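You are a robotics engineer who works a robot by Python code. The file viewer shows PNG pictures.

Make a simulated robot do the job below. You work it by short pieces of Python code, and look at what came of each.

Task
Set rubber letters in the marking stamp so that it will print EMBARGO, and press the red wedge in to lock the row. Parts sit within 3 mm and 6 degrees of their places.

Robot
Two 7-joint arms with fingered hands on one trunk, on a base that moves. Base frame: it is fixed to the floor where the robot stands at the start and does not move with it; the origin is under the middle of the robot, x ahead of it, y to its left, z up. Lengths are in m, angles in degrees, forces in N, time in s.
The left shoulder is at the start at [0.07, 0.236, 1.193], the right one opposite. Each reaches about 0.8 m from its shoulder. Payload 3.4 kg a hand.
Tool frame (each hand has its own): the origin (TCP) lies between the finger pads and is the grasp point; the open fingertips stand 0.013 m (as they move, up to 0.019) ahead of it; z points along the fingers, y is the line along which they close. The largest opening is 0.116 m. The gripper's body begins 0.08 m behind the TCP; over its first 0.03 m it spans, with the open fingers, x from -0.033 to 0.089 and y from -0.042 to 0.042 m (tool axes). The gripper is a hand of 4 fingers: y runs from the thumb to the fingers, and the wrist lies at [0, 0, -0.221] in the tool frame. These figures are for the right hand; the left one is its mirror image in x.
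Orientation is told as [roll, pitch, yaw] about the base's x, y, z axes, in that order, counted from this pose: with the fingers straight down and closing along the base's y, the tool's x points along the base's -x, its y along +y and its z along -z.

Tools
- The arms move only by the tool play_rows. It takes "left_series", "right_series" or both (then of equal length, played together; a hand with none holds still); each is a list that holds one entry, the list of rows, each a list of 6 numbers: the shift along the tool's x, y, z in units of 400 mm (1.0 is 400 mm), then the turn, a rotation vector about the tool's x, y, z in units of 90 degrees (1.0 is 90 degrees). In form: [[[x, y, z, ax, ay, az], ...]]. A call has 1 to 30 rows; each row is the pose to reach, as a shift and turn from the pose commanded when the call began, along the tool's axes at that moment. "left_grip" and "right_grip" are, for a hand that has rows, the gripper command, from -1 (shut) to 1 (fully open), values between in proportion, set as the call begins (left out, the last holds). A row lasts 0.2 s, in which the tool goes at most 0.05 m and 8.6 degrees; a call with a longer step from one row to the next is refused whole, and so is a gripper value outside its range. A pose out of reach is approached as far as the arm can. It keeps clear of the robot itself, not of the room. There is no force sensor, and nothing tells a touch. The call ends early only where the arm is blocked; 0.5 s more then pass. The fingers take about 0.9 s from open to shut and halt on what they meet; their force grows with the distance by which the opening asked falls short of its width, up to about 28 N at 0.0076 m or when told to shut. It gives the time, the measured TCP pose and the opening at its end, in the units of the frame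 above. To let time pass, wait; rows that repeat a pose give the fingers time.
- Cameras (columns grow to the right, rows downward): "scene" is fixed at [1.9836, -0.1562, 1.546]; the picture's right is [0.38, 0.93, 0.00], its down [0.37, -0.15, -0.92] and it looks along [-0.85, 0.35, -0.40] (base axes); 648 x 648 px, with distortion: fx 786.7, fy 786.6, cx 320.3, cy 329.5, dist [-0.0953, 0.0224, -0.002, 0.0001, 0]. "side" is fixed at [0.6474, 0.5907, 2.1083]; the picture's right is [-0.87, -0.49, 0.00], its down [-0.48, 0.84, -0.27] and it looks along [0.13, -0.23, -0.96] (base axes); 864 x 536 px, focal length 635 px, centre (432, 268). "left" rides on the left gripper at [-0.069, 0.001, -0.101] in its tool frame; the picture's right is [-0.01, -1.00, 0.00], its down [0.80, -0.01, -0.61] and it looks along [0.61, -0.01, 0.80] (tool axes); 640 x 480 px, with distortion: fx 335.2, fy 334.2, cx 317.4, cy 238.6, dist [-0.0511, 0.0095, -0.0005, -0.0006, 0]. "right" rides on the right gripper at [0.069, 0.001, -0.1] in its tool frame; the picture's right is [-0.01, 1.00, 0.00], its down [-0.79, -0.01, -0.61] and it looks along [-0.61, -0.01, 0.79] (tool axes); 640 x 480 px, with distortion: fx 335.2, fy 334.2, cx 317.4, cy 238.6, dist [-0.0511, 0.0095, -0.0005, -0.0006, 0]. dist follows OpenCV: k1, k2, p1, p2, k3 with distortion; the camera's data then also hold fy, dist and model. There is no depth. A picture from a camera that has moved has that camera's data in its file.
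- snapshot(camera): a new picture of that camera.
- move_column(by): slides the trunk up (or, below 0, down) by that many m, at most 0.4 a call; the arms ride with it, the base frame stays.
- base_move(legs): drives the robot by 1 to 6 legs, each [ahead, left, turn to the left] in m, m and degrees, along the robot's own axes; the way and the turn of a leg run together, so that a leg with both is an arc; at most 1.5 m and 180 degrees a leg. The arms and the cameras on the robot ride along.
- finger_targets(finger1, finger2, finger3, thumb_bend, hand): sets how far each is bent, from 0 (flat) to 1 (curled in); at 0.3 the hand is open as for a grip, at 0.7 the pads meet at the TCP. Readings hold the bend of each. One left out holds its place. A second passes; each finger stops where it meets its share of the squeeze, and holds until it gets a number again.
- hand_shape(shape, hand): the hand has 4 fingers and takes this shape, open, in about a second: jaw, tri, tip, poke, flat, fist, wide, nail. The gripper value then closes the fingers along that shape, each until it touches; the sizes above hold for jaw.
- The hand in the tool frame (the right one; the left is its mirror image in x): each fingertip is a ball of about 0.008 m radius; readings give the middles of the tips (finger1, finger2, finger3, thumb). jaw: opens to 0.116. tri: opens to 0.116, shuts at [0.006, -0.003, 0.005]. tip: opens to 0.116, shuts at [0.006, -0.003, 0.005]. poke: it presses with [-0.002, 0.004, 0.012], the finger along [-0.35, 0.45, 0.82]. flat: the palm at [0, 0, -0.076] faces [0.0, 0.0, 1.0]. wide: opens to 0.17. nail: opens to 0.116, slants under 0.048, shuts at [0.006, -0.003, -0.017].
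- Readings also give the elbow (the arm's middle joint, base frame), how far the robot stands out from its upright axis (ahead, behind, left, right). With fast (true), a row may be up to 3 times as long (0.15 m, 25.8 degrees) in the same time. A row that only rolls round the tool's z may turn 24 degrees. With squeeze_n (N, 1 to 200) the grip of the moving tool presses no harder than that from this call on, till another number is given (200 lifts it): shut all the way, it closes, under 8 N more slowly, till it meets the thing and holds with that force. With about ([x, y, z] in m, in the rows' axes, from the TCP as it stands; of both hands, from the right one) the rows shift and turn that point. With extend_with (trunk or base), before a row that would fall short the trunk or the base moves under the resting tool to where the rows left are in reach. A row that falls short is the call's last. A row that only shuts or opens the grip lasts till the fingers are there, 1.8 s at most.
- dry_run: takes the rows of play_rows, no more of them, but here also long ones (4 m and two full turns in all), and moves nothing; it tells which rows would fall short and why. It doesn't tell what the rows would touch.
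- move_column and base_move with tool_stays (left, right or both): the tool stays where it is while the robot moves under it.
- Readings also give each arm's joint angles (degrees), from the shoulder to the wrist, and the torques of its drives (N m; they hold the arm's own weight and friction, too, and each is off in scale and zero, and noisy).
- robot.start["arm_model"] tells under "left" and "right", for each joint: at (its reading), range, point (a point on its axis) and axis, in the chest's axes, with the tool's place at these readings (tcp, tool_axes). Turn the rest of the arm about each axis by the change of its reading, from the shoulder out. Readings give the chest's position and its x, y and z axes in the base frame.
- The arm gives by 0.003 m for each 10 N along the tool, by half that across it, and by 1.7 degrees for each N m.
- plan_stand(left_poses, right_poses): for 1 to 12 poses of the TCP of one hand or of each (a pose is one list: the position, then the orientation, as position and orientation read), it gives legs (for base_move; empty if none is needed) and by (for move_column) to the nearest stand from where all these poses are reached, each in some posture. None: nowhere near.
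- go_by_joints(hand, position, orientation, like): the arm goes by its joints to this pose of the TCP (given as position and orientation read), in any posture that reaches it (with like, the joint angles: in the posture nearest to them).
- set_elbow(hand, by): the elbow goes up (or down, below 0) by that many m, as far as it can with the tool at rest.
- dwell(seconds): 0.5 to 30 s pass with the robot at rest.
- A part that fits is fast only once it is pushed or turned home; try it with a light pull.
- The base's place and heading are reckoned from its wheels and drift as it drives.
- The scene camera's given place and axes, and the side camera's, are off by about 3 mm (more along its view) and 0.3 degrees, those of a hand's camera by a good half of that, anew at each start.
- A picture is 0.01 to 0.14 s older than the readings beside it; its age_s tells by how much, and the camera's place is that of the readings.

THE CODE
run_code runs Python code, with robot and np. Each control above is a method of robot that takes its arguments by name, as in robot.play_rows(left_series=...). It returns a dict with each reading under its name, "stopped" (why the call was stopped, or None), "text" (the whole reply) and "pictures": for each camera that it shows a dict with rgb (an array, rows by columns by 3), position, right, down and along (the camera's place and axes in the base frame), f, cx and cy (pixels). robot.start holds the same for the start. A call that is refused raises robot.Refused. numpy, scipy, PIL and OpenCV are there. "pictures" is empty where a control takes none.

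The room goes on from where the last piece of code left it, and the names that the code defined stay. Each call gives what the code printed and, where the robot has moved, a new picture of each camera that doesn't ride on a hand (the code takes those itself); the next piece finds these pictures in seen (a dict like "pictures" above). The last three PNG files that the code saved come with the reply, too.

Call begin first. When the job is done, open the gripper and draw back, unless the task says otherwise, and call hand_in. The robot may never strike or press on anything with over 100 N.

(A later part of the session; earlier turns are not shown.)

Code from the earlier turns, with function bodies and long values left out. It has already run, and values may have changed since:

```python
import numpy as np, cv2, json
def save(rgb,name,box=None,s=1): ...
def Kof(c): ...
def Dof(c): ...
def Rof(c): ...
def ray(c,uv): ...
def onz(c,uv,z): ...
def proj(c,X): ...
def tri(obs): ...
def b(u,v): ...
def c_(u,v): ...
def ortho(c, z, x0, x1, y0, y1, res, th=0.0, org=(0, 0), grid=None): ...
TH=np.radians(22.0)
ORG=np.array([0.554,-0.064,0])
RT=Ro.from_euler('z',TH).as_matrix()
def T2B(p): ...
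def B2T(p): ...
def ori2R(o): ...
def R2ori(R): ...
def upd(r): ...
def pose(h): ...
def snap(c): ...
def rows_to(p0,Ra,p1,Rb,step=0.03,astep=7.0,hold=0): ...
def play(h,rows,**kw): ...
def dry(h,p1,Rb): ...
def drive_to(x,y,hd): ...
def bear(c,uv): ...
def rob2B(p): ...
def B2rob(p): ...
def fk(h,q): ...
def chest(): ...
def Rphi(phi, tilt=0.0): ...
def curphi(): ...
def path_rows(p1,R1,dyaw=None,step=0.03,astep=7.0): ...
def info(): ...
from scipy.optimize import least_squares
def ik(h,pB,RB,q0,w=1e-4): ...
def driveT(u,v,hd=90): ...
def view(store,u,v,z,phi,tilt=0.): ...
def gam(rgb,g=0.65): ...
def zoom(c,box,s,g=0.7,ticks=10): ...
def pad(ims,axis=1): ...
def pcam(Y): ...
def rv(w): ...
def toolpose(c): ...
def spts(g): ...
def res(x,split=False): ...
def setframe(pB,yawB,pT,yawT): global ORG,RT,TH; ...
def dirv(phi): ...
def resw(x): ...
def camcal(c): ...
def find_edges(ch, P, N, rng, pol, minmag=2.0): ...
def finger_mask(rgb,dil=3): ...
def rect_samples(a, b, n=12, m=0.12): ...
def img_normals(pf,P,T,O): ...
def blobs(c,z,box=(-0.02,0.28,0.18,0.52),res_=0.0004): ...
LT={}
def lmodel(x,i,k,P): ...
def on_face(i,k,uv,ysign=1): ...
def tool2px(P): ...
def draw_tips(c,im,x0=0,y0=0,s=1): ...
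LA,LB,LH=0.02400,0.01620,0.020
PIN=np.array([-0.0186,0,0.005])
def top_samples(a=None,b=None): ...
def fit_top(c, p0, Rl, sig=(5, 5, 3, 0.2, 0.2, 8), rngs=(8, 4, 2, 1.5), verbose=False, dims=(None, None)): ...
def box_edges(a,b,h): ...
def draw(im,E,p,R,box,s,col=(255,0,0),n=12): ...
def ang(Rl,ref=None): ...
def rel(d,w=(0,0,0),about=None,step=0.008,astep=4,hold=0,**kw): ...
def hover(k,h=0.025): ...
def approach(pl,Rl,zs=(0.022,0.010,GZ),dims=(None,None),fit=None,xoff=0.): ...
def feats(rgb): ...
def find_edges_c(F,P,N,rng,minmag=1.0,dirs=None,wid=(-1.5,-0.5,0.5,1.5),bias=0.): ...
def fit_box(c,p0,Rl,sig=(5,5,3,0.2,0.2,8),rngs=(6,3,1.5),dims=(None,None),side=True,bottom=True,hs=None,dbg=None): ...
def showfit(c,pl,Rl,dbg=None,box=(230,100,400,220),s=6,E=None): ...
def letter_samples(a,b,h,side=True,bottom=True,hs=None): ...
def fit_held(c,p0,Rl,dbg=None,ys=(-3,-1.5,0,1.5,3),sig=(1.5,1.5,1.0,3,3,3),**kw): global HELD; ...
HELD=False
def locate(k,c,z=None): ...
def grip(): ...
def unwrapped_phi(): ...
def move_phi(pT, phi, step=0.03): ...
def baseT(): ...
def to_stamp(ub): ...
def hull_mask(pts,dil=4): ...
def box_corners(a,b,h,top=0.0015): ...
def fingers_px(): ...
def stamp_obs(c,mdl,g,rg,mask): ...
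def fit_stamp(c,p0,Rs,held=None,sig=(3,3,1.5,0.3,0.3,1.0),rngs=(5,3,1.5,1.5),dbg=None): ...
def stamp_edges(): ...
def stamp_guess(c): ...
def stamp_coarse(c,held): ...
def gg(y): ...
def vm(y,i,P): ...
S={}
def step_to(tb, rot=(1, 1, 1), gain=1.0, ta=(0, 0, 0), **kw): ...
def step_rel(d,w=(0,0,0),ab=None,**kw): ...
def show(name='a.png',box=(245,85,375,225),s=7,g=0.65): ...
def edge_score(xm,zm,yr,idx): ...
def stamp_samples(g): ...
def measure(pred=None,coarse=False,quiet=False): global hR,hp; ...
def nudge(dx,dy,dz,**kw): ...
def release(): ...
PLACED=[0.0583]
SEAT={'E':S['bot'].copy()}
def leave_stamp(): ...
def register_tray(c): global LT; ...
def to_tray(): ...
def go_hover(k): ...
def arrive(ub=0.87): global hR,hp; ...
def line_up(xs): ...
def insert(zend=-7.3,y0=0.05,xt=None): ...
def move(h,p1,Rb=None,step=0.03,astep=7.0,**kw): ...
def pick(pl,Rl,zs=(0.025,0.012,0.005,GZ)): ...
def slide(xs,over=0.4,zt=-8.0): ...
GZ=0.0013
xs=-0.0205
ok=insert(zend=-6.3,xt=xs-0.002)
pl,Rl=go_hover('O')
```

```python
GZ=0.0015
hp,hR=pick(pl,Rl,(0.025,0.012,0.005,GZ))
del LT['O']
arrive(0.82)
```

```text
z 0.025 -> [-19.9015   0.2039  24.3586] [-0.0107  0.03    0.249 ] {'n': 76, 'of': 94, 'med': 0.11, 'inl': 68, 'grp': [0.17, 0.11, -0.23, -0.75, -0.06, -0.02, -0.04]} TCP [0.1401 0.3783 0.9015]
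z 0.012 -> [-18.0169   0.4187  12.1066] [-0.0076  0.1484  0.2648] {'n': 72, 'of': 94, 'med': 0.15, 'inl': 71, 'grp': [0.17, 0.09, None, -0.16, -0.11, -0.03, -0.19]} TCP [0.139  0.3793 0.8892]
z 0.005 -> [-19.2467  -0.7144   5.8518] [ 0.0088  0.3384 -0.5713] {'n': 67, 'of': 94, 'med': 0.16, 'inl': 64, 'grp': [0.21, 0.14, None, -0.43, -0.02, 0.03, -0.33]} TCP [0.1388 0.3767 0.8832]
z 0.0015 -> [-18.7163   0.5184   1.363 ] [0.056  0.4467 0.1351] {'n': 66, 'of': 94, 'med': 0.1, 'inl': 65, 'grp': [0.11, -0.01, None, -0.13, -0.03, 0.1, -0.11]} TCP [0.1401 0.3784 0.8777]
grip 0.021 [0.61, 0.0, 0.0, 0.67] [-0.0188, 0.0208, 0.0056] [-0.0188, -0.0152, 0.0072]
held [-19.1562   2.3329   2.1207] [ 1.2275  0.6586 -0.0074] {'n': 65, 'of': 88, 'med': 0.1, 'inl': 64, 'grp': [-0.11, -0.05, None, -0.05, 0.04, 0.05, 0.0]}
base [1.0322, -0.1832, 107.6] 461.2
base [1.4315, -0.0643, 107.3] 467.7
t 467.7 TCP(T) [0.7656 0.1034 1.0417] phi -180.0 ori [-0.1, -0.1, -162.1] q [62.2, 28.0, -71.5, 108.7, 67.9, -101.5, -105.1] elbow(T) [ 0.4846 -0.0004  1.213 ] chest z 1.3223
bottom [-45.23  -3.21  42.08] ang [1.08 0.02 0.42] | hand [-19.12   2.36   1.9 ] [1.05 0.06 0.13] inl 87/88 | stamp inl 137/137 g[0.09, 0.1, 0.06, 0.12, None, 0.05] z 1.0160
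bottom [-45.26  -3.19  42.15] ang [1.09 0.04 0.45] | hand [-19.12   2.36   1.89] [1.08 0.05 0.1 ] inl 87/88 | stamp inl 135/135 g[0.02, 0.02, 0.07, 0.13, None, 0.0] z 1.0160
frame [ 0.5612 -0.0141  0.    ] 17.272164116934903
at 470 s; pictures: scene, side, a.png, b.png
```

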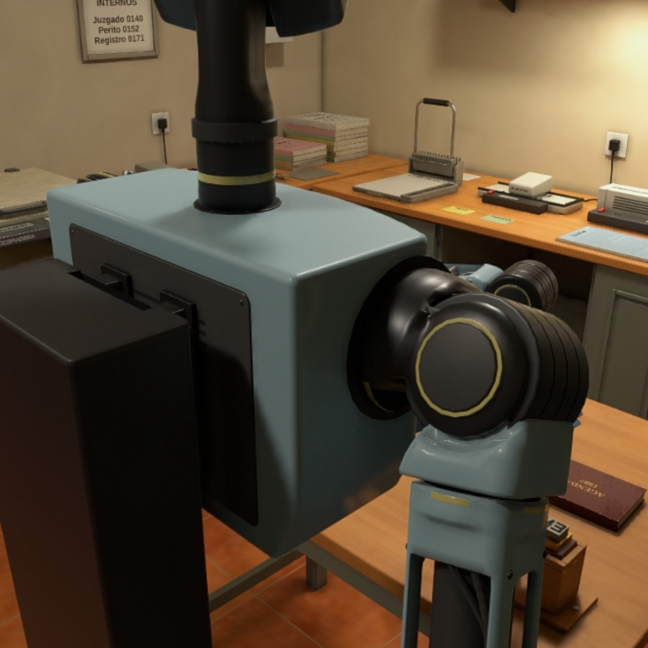

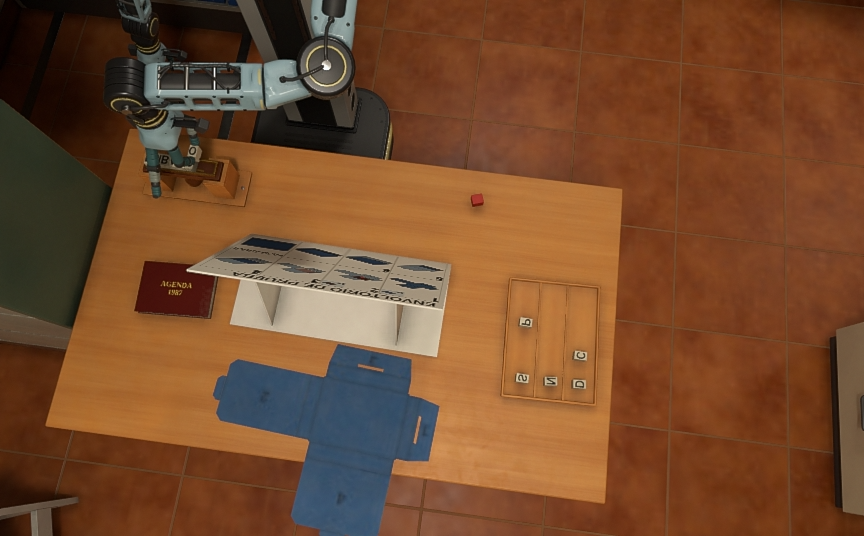

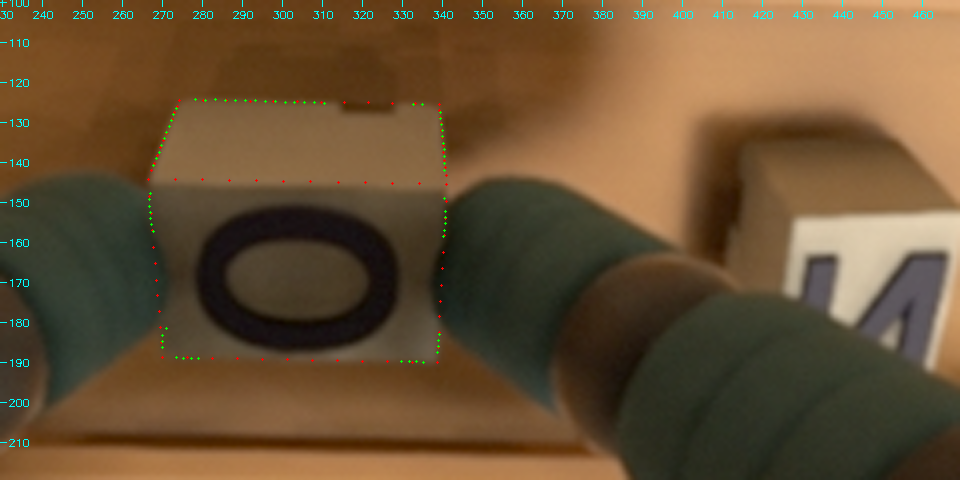

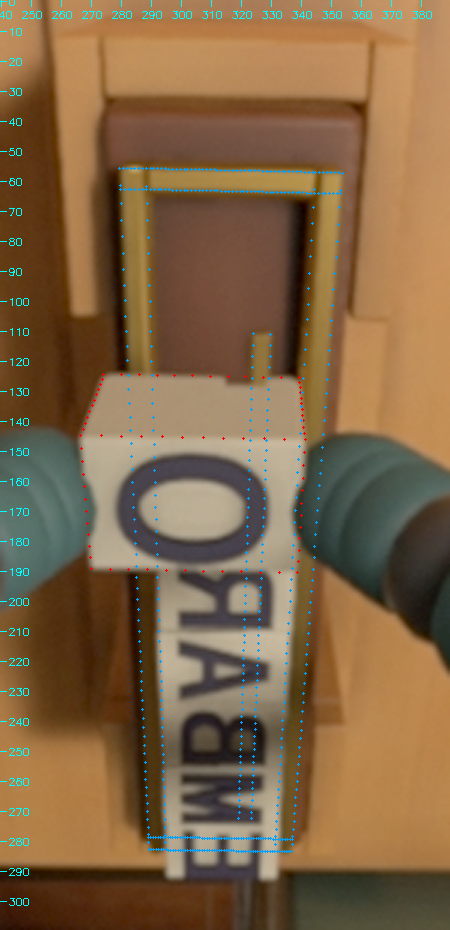

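```python
xs=-0.0367
line_up(xs)
ok=insert(zend=-7.0,xt=xs-0.0022); print(ok)
if ok: slide(xs,over=-0.1,zt=-8.0)
show(box=(245,20,375,350),s=4)
```

```text
bottom [-44.52  -1.18  20.54] ang [-0.02  0.06 -0.06] | hand [-19.11   2.35   1.92] [0.99 0.01 0.04] inl 88/88 | stamp inl 140/141 g[0.01, 0.07, 0.0, -0.03, None, None] z 0.9930
bottom [-40.36   0.45   6.8 ] ang [-0.36 -0.01 -0.02] | hand [-19.11   2.34   1.94] [0.72 0.09 0.02] inl 88/88 | stamp inl 143/143 g[0.02, 0.09, -0.11, -0.24, None, None] z 0.9800
bottom [-39.49  -0.01   3.59] ang [ 0.07 -0.05  0.05] | hand [-19.14   2.35   1.87] [ 1.01  0.13 -0.06] inl 86/88 | stamp inl 141/143 g[-0.19, 0.05, -0.01, -0.08, None, None] z 0.9765
bottom [-39.32  -0.     1.85] ang [ 0.14 -0.07  0.09] | hand [-19.14   2.36   1.86] [ 1.1   0.13 -0.08] inl 85/88 | stamp inl 141/144 g[-0.2, 0.07, -0.02, -0.12, None, None] z 0.9760
bottom [-39.65  -0.1    0.39] ang [ 0.59 -0.17  0.11] | hand [-19.21   2.36   1.69] [ 1.49  0.26 -0.13] inl 86/88 | stamp inl 140/140 g[0.11, 0.08, -0.04, -0.12, None, None] z 0.9718
bottom [-39.63   0.12  -1.29] ang [ 0.45 -0.23  0.15] | hand [-19.18   2.35   1.75] [ 1.42  0.27 -0.14] inl 85/88 | stamp inl 136/138 g[0.01, 0.03, -0.08, -0.17, None, None] z 0.9720
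bottom [-39.74  -0.1   -3.25] ang [ 0.48 -0.67  0.19] | hand [-19.19   2.33   1.68] [ 1.41  0.66 -0.2 ] inl 79/88 | stamp inl 141/142 g[0.27, 0.08, -0.09, -0.1, None, None] z 0.9683
bottom [-38.99   0.06  -4.58] ang [ 0.45 -0.35  0.12] | hand [-19.22   2.34   1.62] [ 1.46  0.37 -0.1 ] inl 78/88 | stamp inl 139/142 g[-0.09, 0.07, -0.22, -0.23, None, None] z 0.9676
bottom [-38.55   0.13  -7.28] ang [ 0.64 -0.27  0.13] | hand [-19.22   2.35   1.64] [ 1.69  0.26 -0.11] inl 81/88 | stamp inl 133/135 g[0.31, 0.08, -0.18, -0.21, None, None] z 0.9652
True
bottom [-38.38   0.16  -7.15] ang [ 1.   -0.34  0.15] | hand [-19.24   2.35   1.57] [ 2.04  0.33 -0.16] inl 81/88 | stamp inl 142/143 g[0.19, 0.08, -0.2, -0.24, None, None] z 0.9653
bottom [-37.82   0.19  -7.43] ang [ 1.27 -0.17  0.25] | hand [-19.32   2.31   1.36] [ 2.23  0.17 -0.25] inl 77/88 | stamp inl 145/147 g[-0.19, 0.07, -0.08, -0.19, None, None] z 0.9639
bottom [-37.59   0.17  -7.65] ang [1.44 0.2  0.27] | hand [-19.29   2.28   1.44] [ 2.4  -0.24 -0.32] inl 75/88 | stamp inl 141/142 g[0.35, 0.11, -0.03, -0.06, None, None] z 0.9639
bottom [-36.39   0.25  -7.53] ang [0.64 0.42 0.21] | hand [-19.31   2.35   1.48] [ 1.7  -0.42 -0.29] inl 77/88 | stamp inl 137/138 g[0.42, 0.14, -0.09, -0.24, None, None] z 0.9650
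contact -36.39006730588711 -0.6841717911713867
at 480 s; pictures: scene, side, a.png
```

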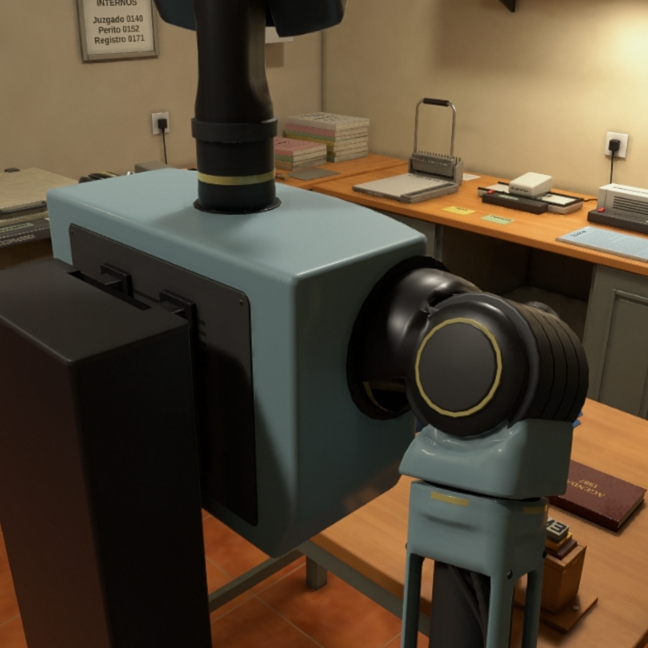

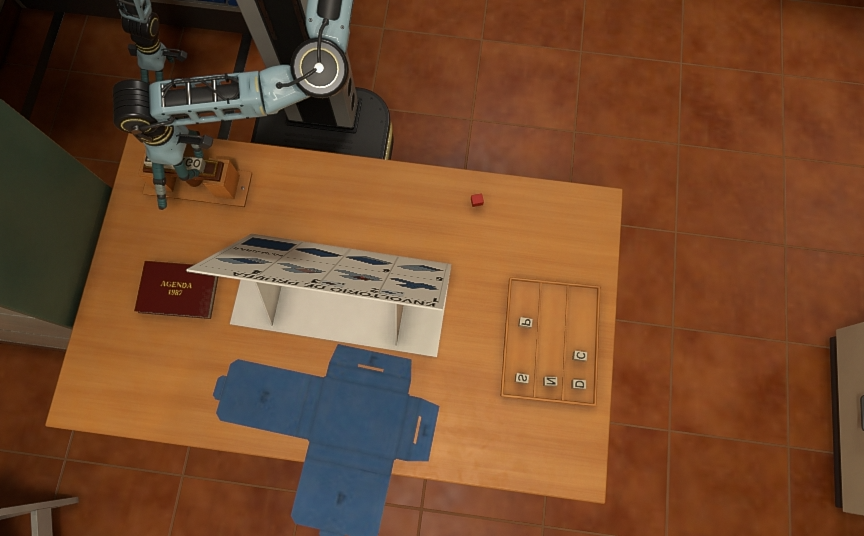

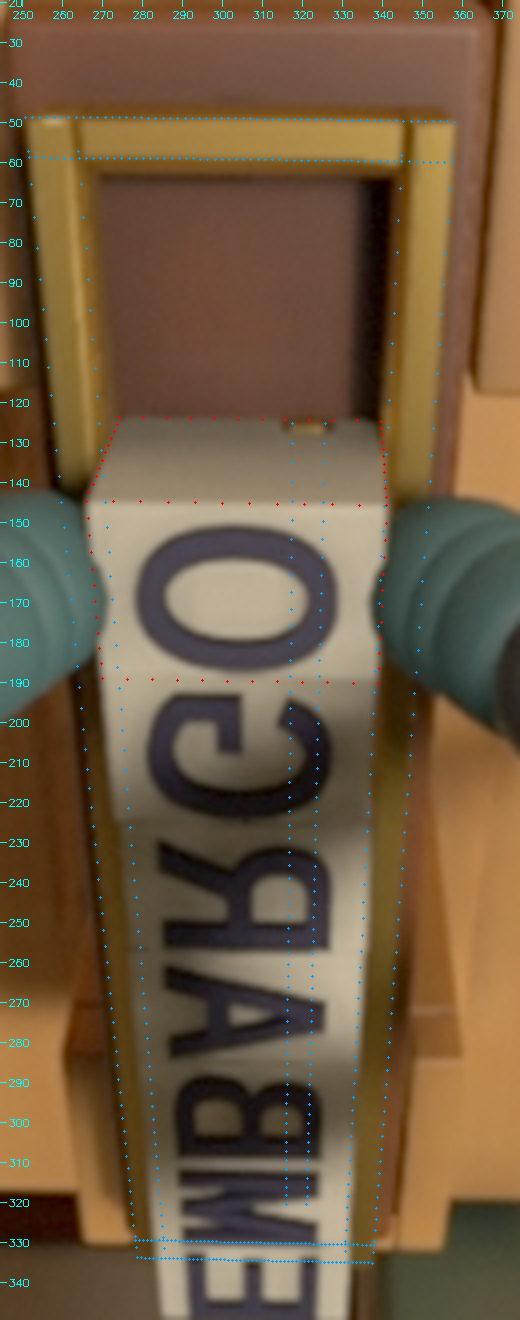

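```python
nudge(-0.2,0,-0.3,hold=1)
release(); measure(); SEAT['O']=S['bot'].copy(); PLACED.append(float(S['bot'][0]))
show('a.png',box=(245,30,375,230),s=5)
rel([0,0,-0.008],step=0.003); rel([0,0,-0.012],step=0.01)
VG=[]
for a in [(0.905,0.107,0.985,-180),(0.85,0.107,0.985,-180),(0.84,0.09,0.985,-90)]:
    move_phi(a[:3],a[3]); c=snap('left'); VG.append(c)
save(pad([zoom(VG[0],(250,0,380,140),5),zoom(VG[1],(250,110,380,250),5)]),'b.png')
save(zoom(VG[2],(210,90,420,250),5),'c.png')
```

```text
bottom [-36.35   0.32  -7.64] ang [ 0.14  0.59 -0.07] | hand [-19.25   2.4    1.64] [ 1.2  -0.61 -0.02] inl 78/88 | stamp inl 142/142 g[0.23, 0.07, -0.29, -0.21, None, None] z 0.9650
open 0.0321
bottom [-36.7    0.48  -7.77] ang [ 0.1  -0.07  0.05] | hand [-19.92   2.24   1.79] [ 1.17  0.05 -0.13] inl 87/88 | stamp inl 152/155 g[0.18, 0.06, -0.11, -0.16, None, None] z 0.9650
bottom [-36.69   0.48  -7.78] ang [ 0.12 -0.09  0.02] | hand [-19.91   2.24   1.82] [ 1.17  0.08 -0.1 ] inl 87/88 | stamp inl 153/158 g[0.2, 0.05, -0.11, -0.18, None, None] z 0.9650
at 489 s; pictures: scene, side, a.png, b.png, c.png
```

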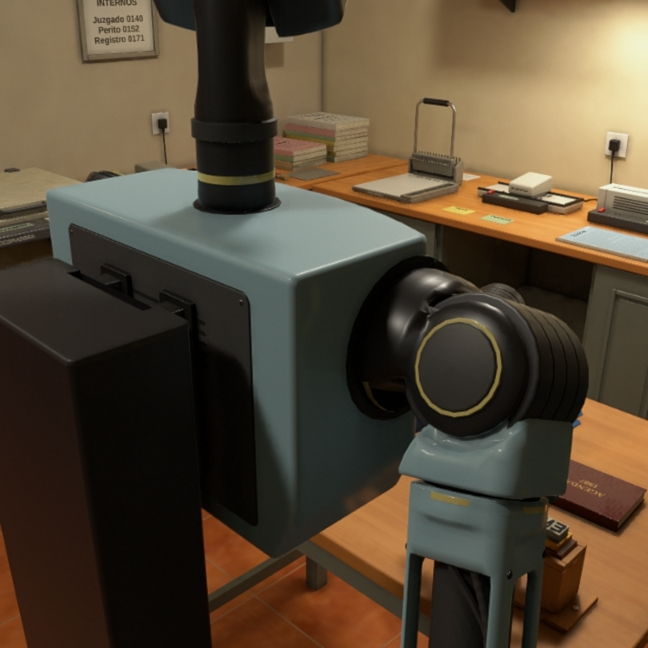

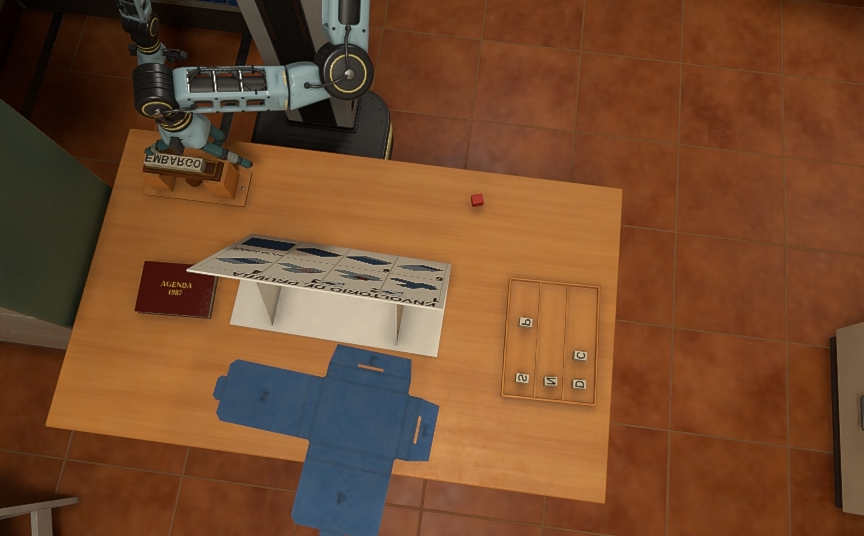

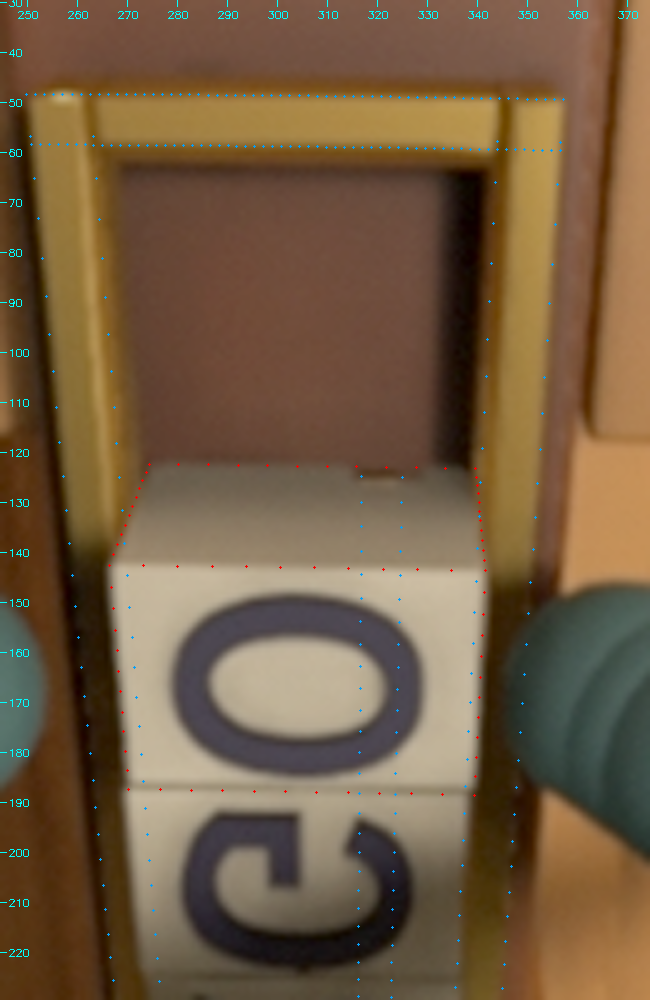

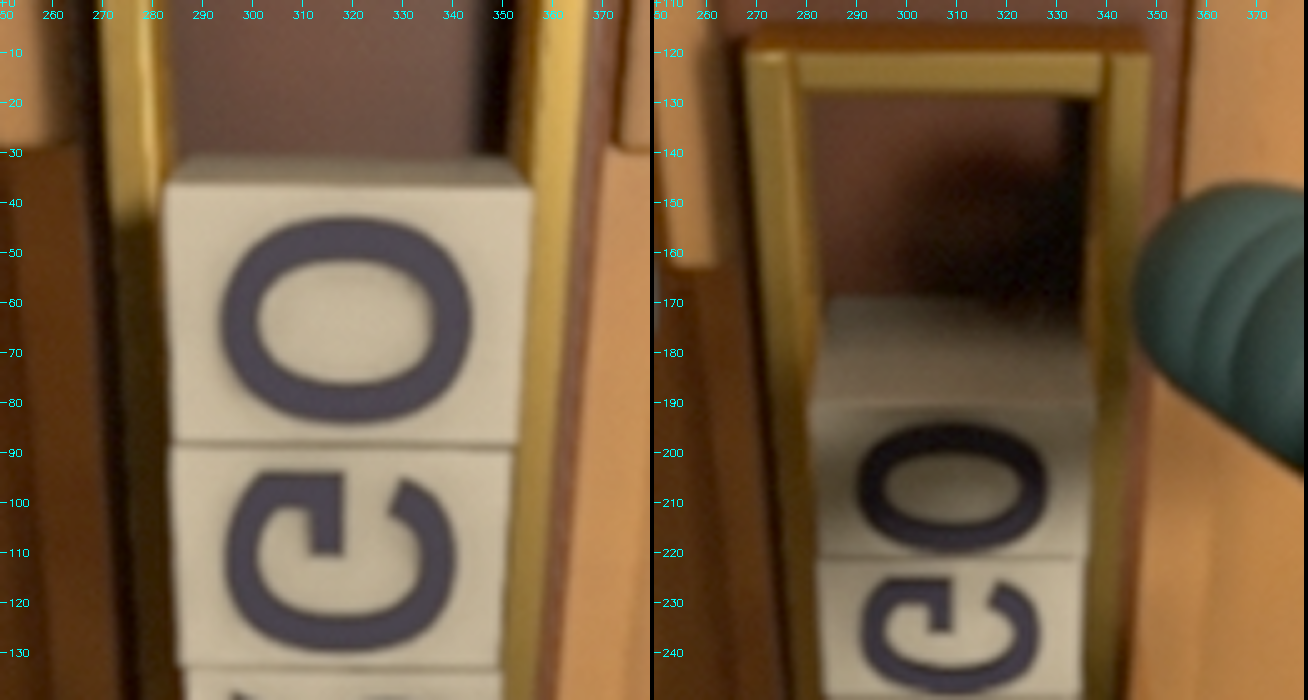

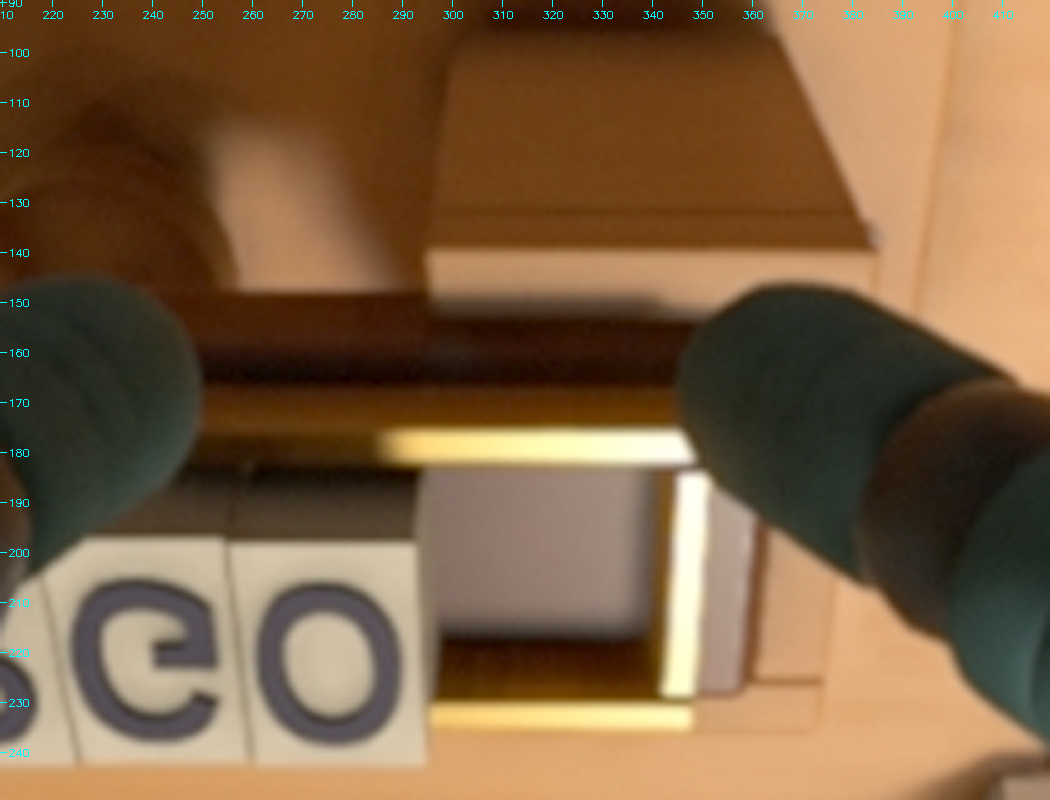

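```python
move_phi([0.80,0.09,1.04],-120)
upd(robot.finger_targets(hand='left',finger1=0.59,thumb_bend=0.59))
driveT(0.48,-0.32)
move_phi([0.30,0.07,0.96],-120); c=snap('left')
def red_blob(c,z=0.870):
    im=ortho(camcal(c),z,0.15,0.5,-0.02,0.25,0.0004,th=TH,org=ORG[:2]).astype(float)
    m=((im[...,0]>50)&(im[...,1]<0.66*im[...,0])&(im[...,2]>0.75*im[...,1])).astype(np.uint8); m=cv2.morphologyEx(m,cv2.MORPH_OPEN,np.ones((7,7),np.uint8))
    cs,_=cv2.findContours(m,cv2.RETR_EXTERNAL,cv2.CHAIN_APPROX_NONE); out=[]
    for k in cs:
        (cx,cy),(w,h),a=cv2.minAreaRect(k); out.append((0.15+cx*0.0004,0.25-cy*0.0004,w*0.4,h*0.4,-a))
    return out
print(red_blob(c)); save(c['rgb'],'a.png',s=1.5); info()
```

```text
base [1.1184, -0.1739, 107.3] 493.9
[(0.30050001220703126, 0.06810001220703124, 19.100157165527346, 22.515415954589844, -71.56505584716797)]
t 496.5 TCP(T) [0.2994 0.0701 0.9596] phi -120.2 ori [-0.1, -0.1, -102.9] q [50.9, 52.7, -73.2, 116.9, 62.8, -86.9, -58.6] elbow(T) [ 0.0466 -0.0943  1.21  ] chest z 1.3227
at 496 s; pictures: scene, side, a.png
```

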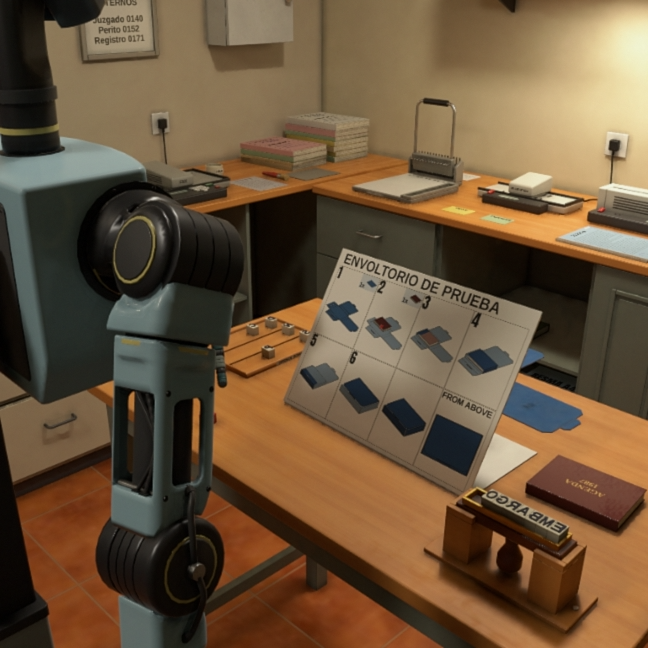

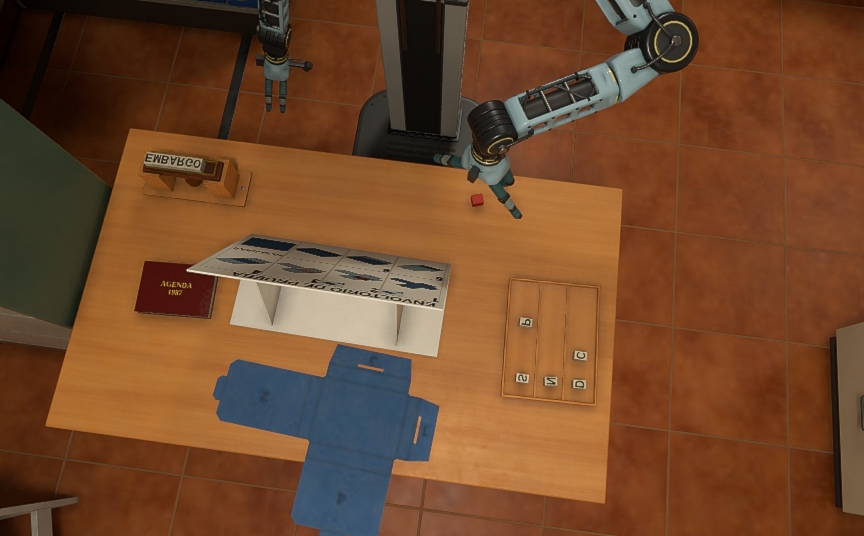

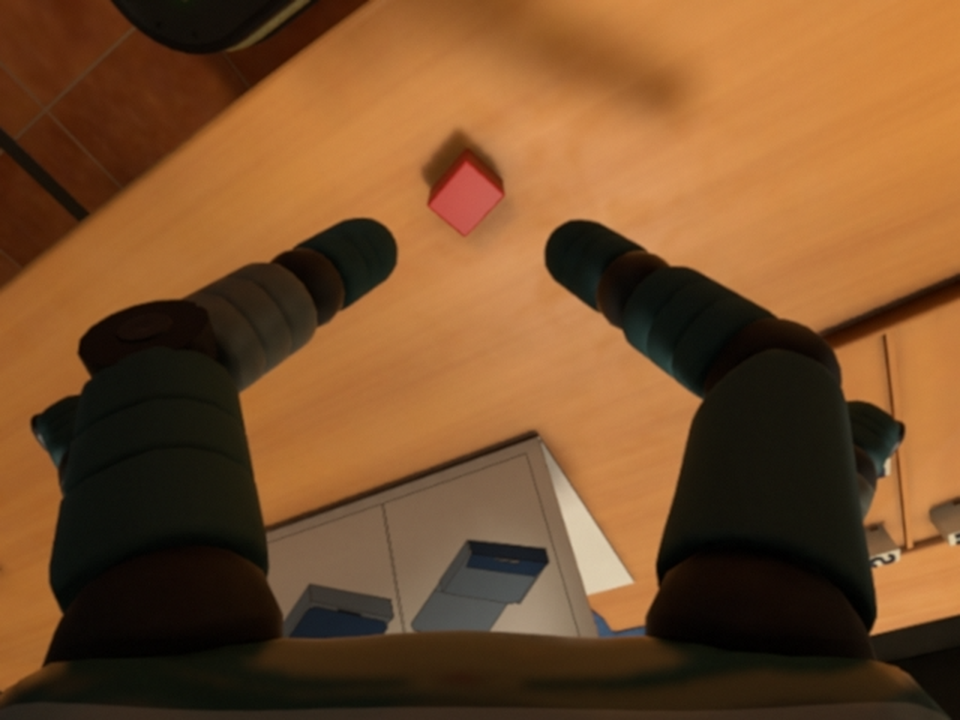

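```python
WP=np.array([0.3005,0.0681]); WY=18.4
q=WP+dirv(WY-180)*0.035
move_phi([q[0],q[1],0.93],WY-180)
print(dry('left',T2B([q[0],q[1],0.89]),Rphi(WY-180,30))['text'][:200])
move('left',T2B([q[0],q[1],0.92]),Rphi(WY-180,30)); move('left',T2B([q[0],q[1],0.89]),Rphi(WY-180,30),step=0.01); info()
cw=snap('left'); u0,v0=proj(camcal(cw),T2B([WP[0],WP[1],0.861]))[0].astype(int); save(zoom(cw,(u0-50,v0-50,u0+50,v0+50),9),'a.png')
```

```text
every row is in reach
left fingertips at the last pose, as now bent (base frame): [[0.802, 0.092, 0.877], [0.863, 0.048, 0.912], [0.751, 0.203, 0.914], [0.774, 0.131, 0.877]]
t 501.1 TCP(T) [0.2684 0.0567 0.8882] phi -161.7 ori [-0.2, 30.1, -144.5] q [36.2, 72.2, -76.4, 111.4, 81.2, -36.2, -131.5] elbow(T) [-0.0038 -0.1794  1.2377] chest z 1.3227
at 501 s; pictures: scene, side, a.png
```

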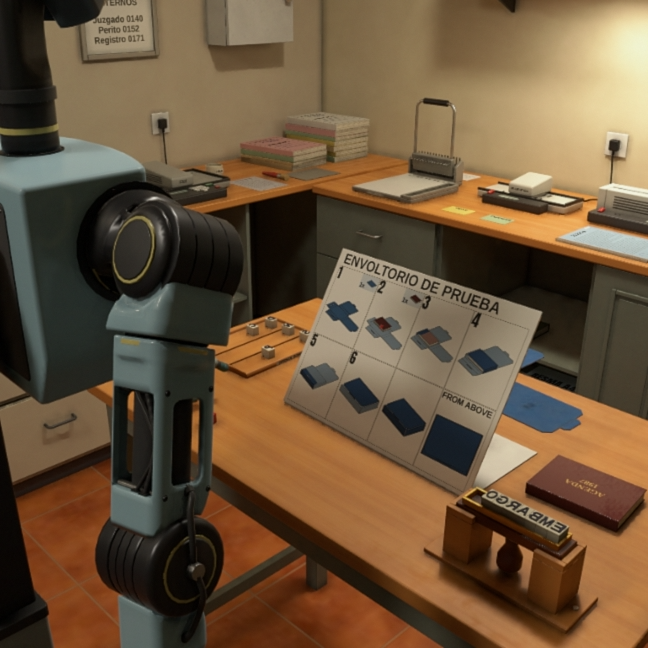

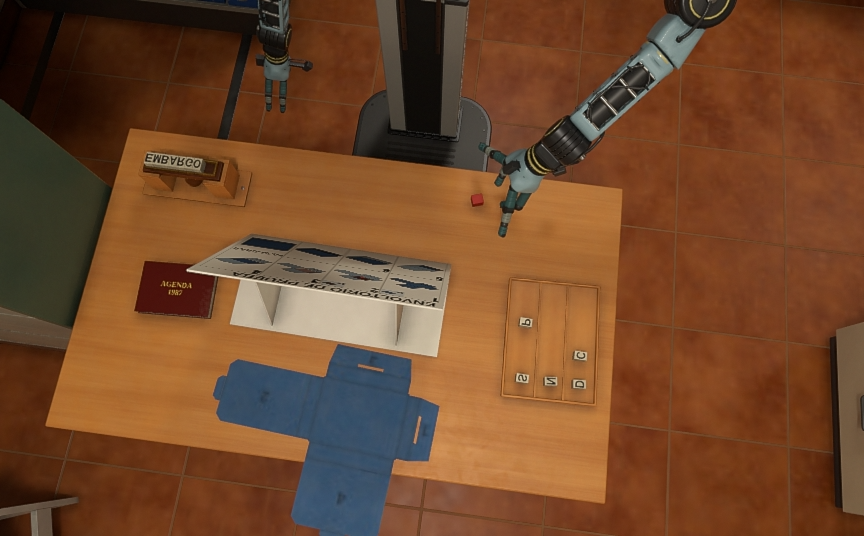

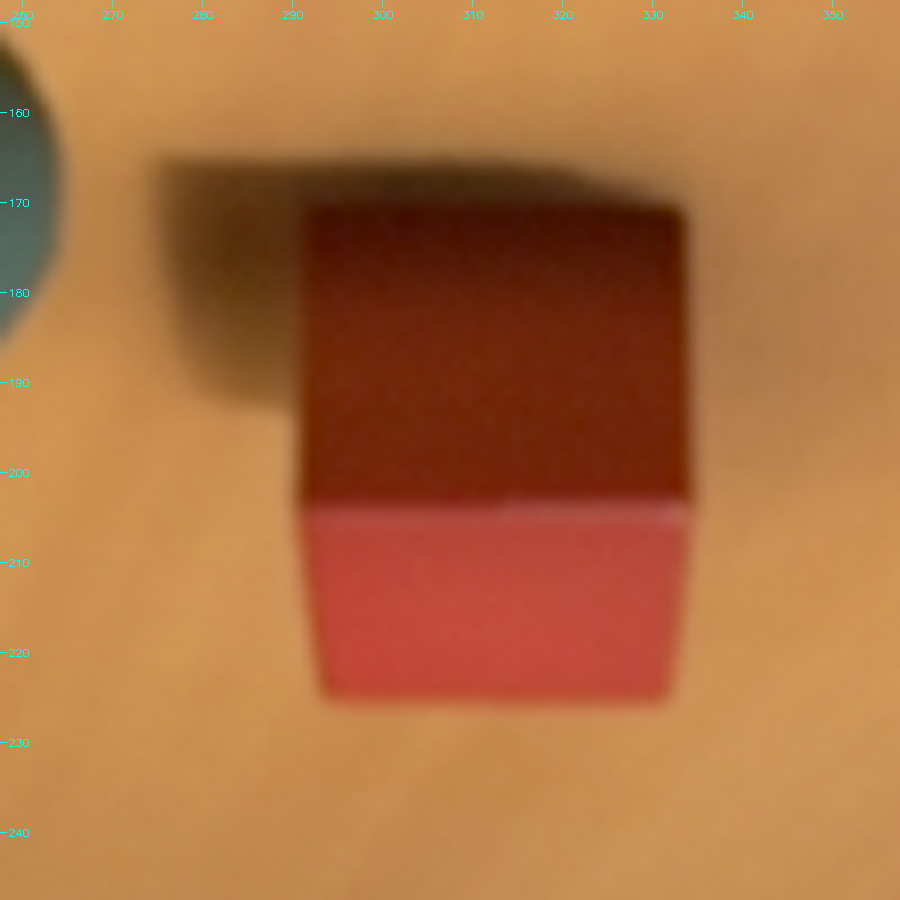

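```python
move('left',T2B([q[0],q[1],0.93]),Rphi(WY-180,0))
LETTER=(LA,LB,LH); _ls=letter_samples
LA,LB,LH=0.0236,0.0200,0.018
def letter_samples(a,b,h,side=True,bottom=True,hs=None):
    P=[];T=[];O=[];D=[];G=[]
    def add(p,t,o,g,d=(0,0,0)): P.append(p);T.append(t);O.append(o);D.append(d);G.append(g)
    for sx in (-1,1):
        for s in (np.r_[np.linspace(0.42,0.85,7),np.linspace(-0.85,-0.58,5)] if HELD else np.linspace(-0.82,0.82,14)): add([sx*a/2,s*b/2,-0.0003],[0,1,0],[sx,0,0],0+(sx>0))
    for s in np.linspace(-0.85,0.85,18):
        add([s*a/2,b/2-0.0002,-0.0002],[1,0,0],[0,1,0],2,(1,0,0)); add([s*a/2,-b/2+0.0002,-0.0002],[1,0,0],[0,-1,0],3)
        if bottom: add([s*a/2,b/2-0.0001,-h+0.0004],[1,0,0],[0,0,-1],6)
    if side:
        for sx in (-1,1):
            for s in np.linspace(0.15,0.85,10): add([sx*a/2,b/2-0.0003,-s*(hs or h)],[0,0,1],[sx,0,0],4+(sx>0))
    return [np.array(z,float) for z in (P,T,O,D,G)]
ZW=0.870; R=Rphi(WY-90); p=T2B([WP[0],WP[1],ZW+0.04])-R@PIN
move_phi(B2T(p)+[0,0,0.015],WY-90); move('left',p,R); info()
c=snap('left'); print(red_blob(c)); pt,Rt=toolpose(c); dbg={}
pl,Rl,q_=fit_box(c,Rt.T@(T2B([WP[0],WP[1],ZW])-pt),Rt.T@RT@rv([0,0,WY+180]),sig=(3,3,2,0.2,0.2,4),rngs=(8,5,3,1.5),dbg=dbg); print(pl*1000,ang(Rl),q_,B2T(pt+Rt@pl))
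save(showfit(c,pl,Rl,dbg,box=(250,60,380,180),s=7),'a.png')
```

```text
t 506.6 TCP(T) [0.2957 0.0859 0.9144] phi -71.6 ori [-0.2, 0.1, -54.3] q [44.2, 48.8, -70.5, 108.3, 57.2, -83.5, -15.3] elbow(T) [ 0.0622 -0.1035  1.1863] chest z 1.322
[(0.2999000244140625, 0.06829997558593748, 19.353137207031253, 22.51541442871094, -71.56504821777344)]
[-20.1216  -0.0882  41.4098] [-0.2679 -0.4403 -0.2816] {'n': 102, 'of': 102, 'med': 0.15, 'inl': 91, 'grp': [0.12, 0.1, 0.07, 0.06, -0.8, -0.45, 0.1]} [0.3    0.0675 0.8735]
at 507 s; pictures: scene, side, a.png
```

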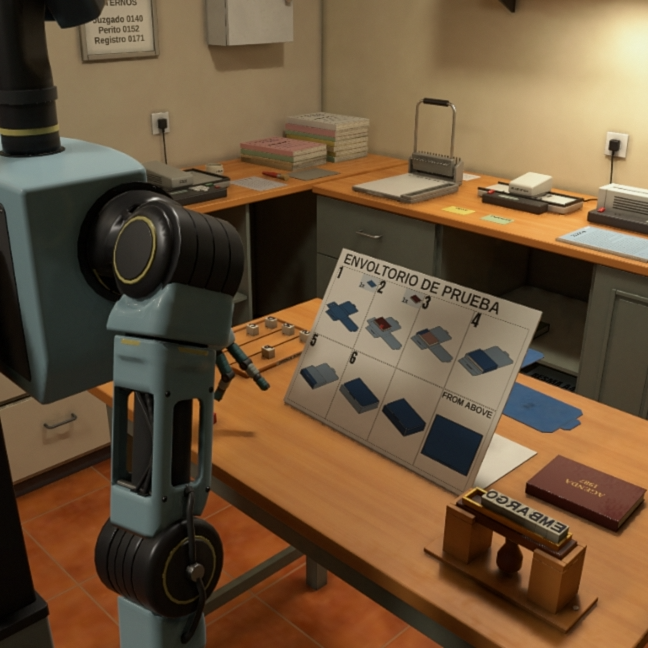

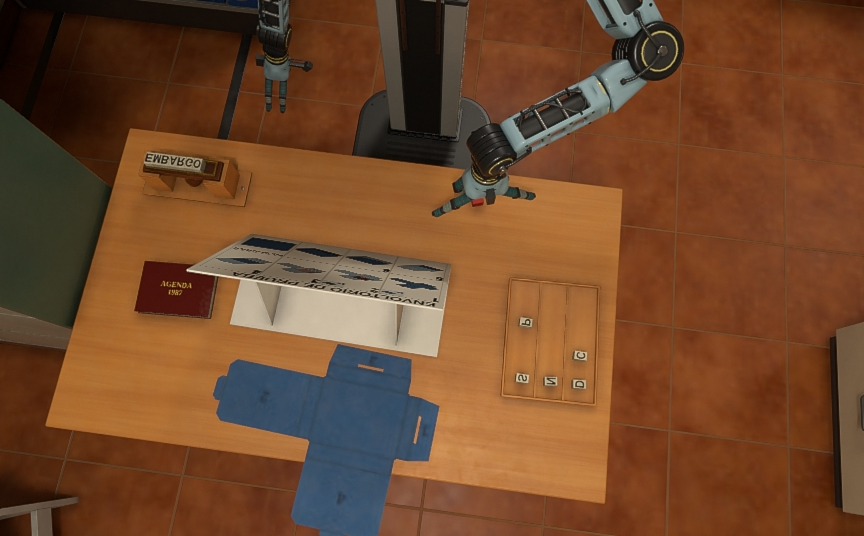

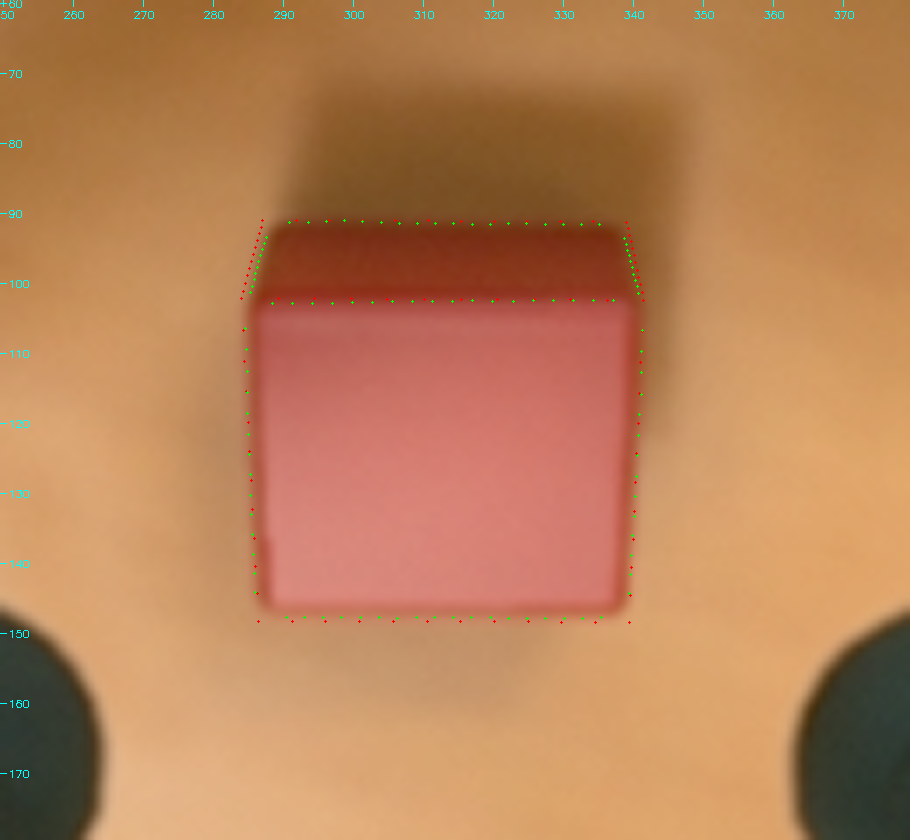

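```python
WV=[c,cw]
for off,z in [(0.035,0.90),(-0.035,0.90),(0.0,0.895)]:
    q=WP+dirv(WY-90)*(off-0.0186); move('left',T2B([q[0],q[1],z]),Rphi(WY-90)); WV.append(snap('left'))
for v in WV: v['F']=feats(v['rgb'])
def wsamp(a,b,h,rot):
    # rounded box (r ~1 mm); rot: view from the -u side sees the box turned by 90 degrees
    if rot:
        P,T,O,D,G=letter_samples(b,a,h); M=rv([0,0,-90]); return P@M.T,T@M.T,O@M.T,D,G
    return letter_samples(a,b,h)
def wm(x,i,P):
    p,R=toolpose(WV[i]); d=x[7+6*i:13+6*i]; p=p+d[:3]/1000; R=rv(d[3:])@R
    return tool2px(((P@rv([0,0,x[3]]).T+x[:3]/1000)@RT.T+ORG-p)@R)
xw=np.r_[300,67.8,870,WY+180,24,20.4,18,np.zeros(30)]
for rg in (5,3,2,1.5):
    ob=[]
    for i,v in enumerate(WV):
        P,T,O,D,G=wsamp(*xw[4:7]/1000,i==1); p,n=img_normals(lambda Q:wm(xw,i,Q),P,T,O); t,ok,mag=find_edges_c(v['F'],p,n,rg,1.5,D)
        if i==3: ok&=G<4
        ob.append((ok,p+t[:,None]*n,n,G))
    def f(x):
        r=np.concatenate([(((wm(x,i,wsamp(*x[4:7]/1000,i==1)[0])-q)*n).sum(1)/0.35)[ok] for i,(ok,q,n,G) in enumerate(ob)])
        return np.r_[np.sign(r)*np.sqrt(4*np.log1p(r*r/4)),(x[7:].reshape(-1,6)/[.7,.7,.7,.12,.12,.12]).ravel()]
    s=least_squares(f,xw); xw=s.x
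print(xw[:7],np.sqrt(np.diag(np.linalg.inv(s.jac.T@s.jac)))[:7]); print(xw[7:].reshape(-1,6))
for i,(ok,q,n,G) in enumerate(ob):
    r=((wm(xw,i,wsamp(*xw[4:7]/1000,i==1)[0])-q)*n).sum(1); print([float(np.round(-np.median(r[ok&(G==g)]),2)) if (ok&(G==g)).any() else None for g in range(7)])
```

```text
[299.8896  68.6359 869.6794 198.3845  24.2044  20.0023  20.7215] [0.3273 0.381  0.6501 0.1054 0.1156 0.0955 0.1133]
[[ 0.1381  0.1863 -0.5955 -0.2129 -0.1355  0.0057]
 [ 1.0607 -0.9424 -1.3783  0.0771 -0.0154  0.0109]
 [ 0.6652  0.0067  0.2326 -0.2509 -0.1389 -0.0631]
 [-1.3631  0.1834  0.9897 -0.0217  0.0047  0.0169]
 [-0.5     0.5665  0.7527 -0.0129 -0.0152 -0.0237]]
[0.06, 0.04, 0.77, 0.27, -0.43, -0.39, -0.03]
[-0.02, 0.03, -0.34, 0.03, -0.18, -0.11, 0.4]
[0.35, 0.15, 0.3, -0.05, -0.16, -0.08, -0.26]
[-0.05, -0.03, 0.02, -0.22, None, None, None]
[0.1, 0.05, -0.24, -0.35, None, 0.72, -0.34]
at 510 s; pictures: scene, side
```

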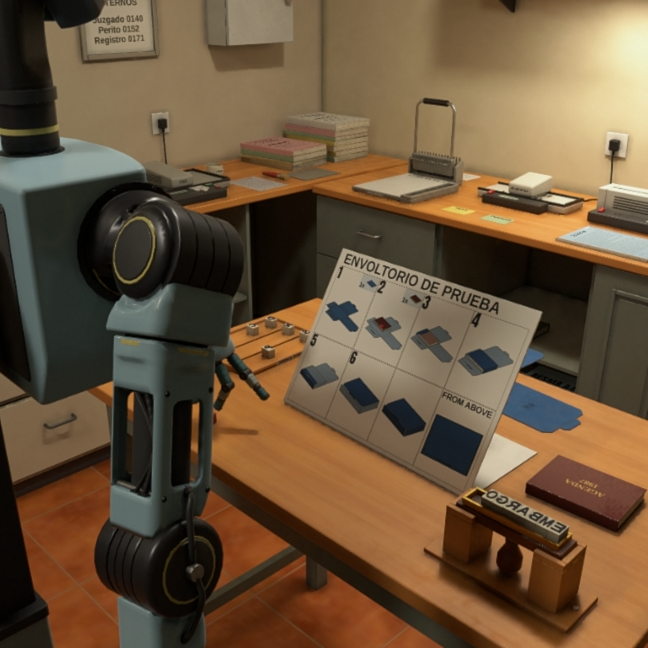

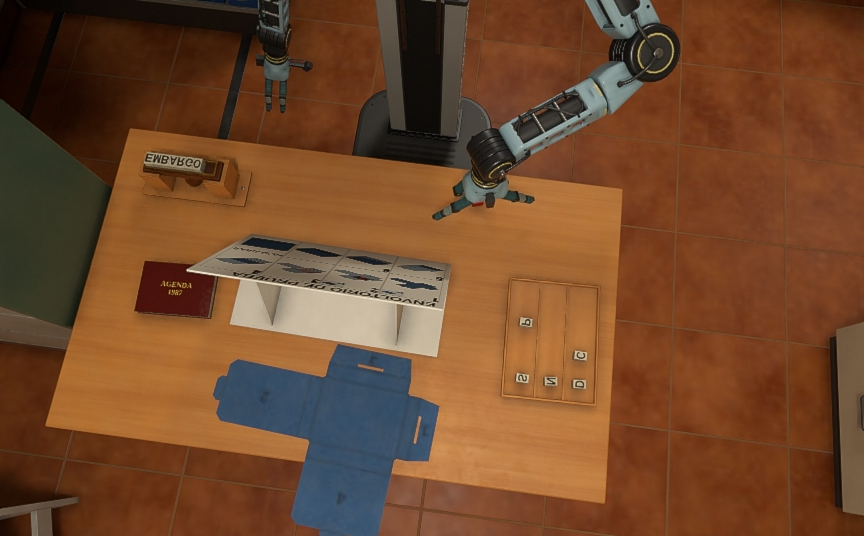

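```python
ims=[]
for i in (1,2,4):
    P=wsamp(*xw[4:7]/1000,i==1)[0]; p=wm(xw,i,P); u0,v0=p.mean(0).astype(int); box=(u0-42,v0-42,u0+42,v0+42); im=zoom(WV[i],box,7)
    for u,v in p: cv2.circle(im,(int((u-box[0]+.5)*7),int((v-box[1]+.5)*7)),1,(0,255,255),-1)
    ims.append(im)
save(pad(ims),'a.png')
```

```text
at 510 s; pictures: a.png
```

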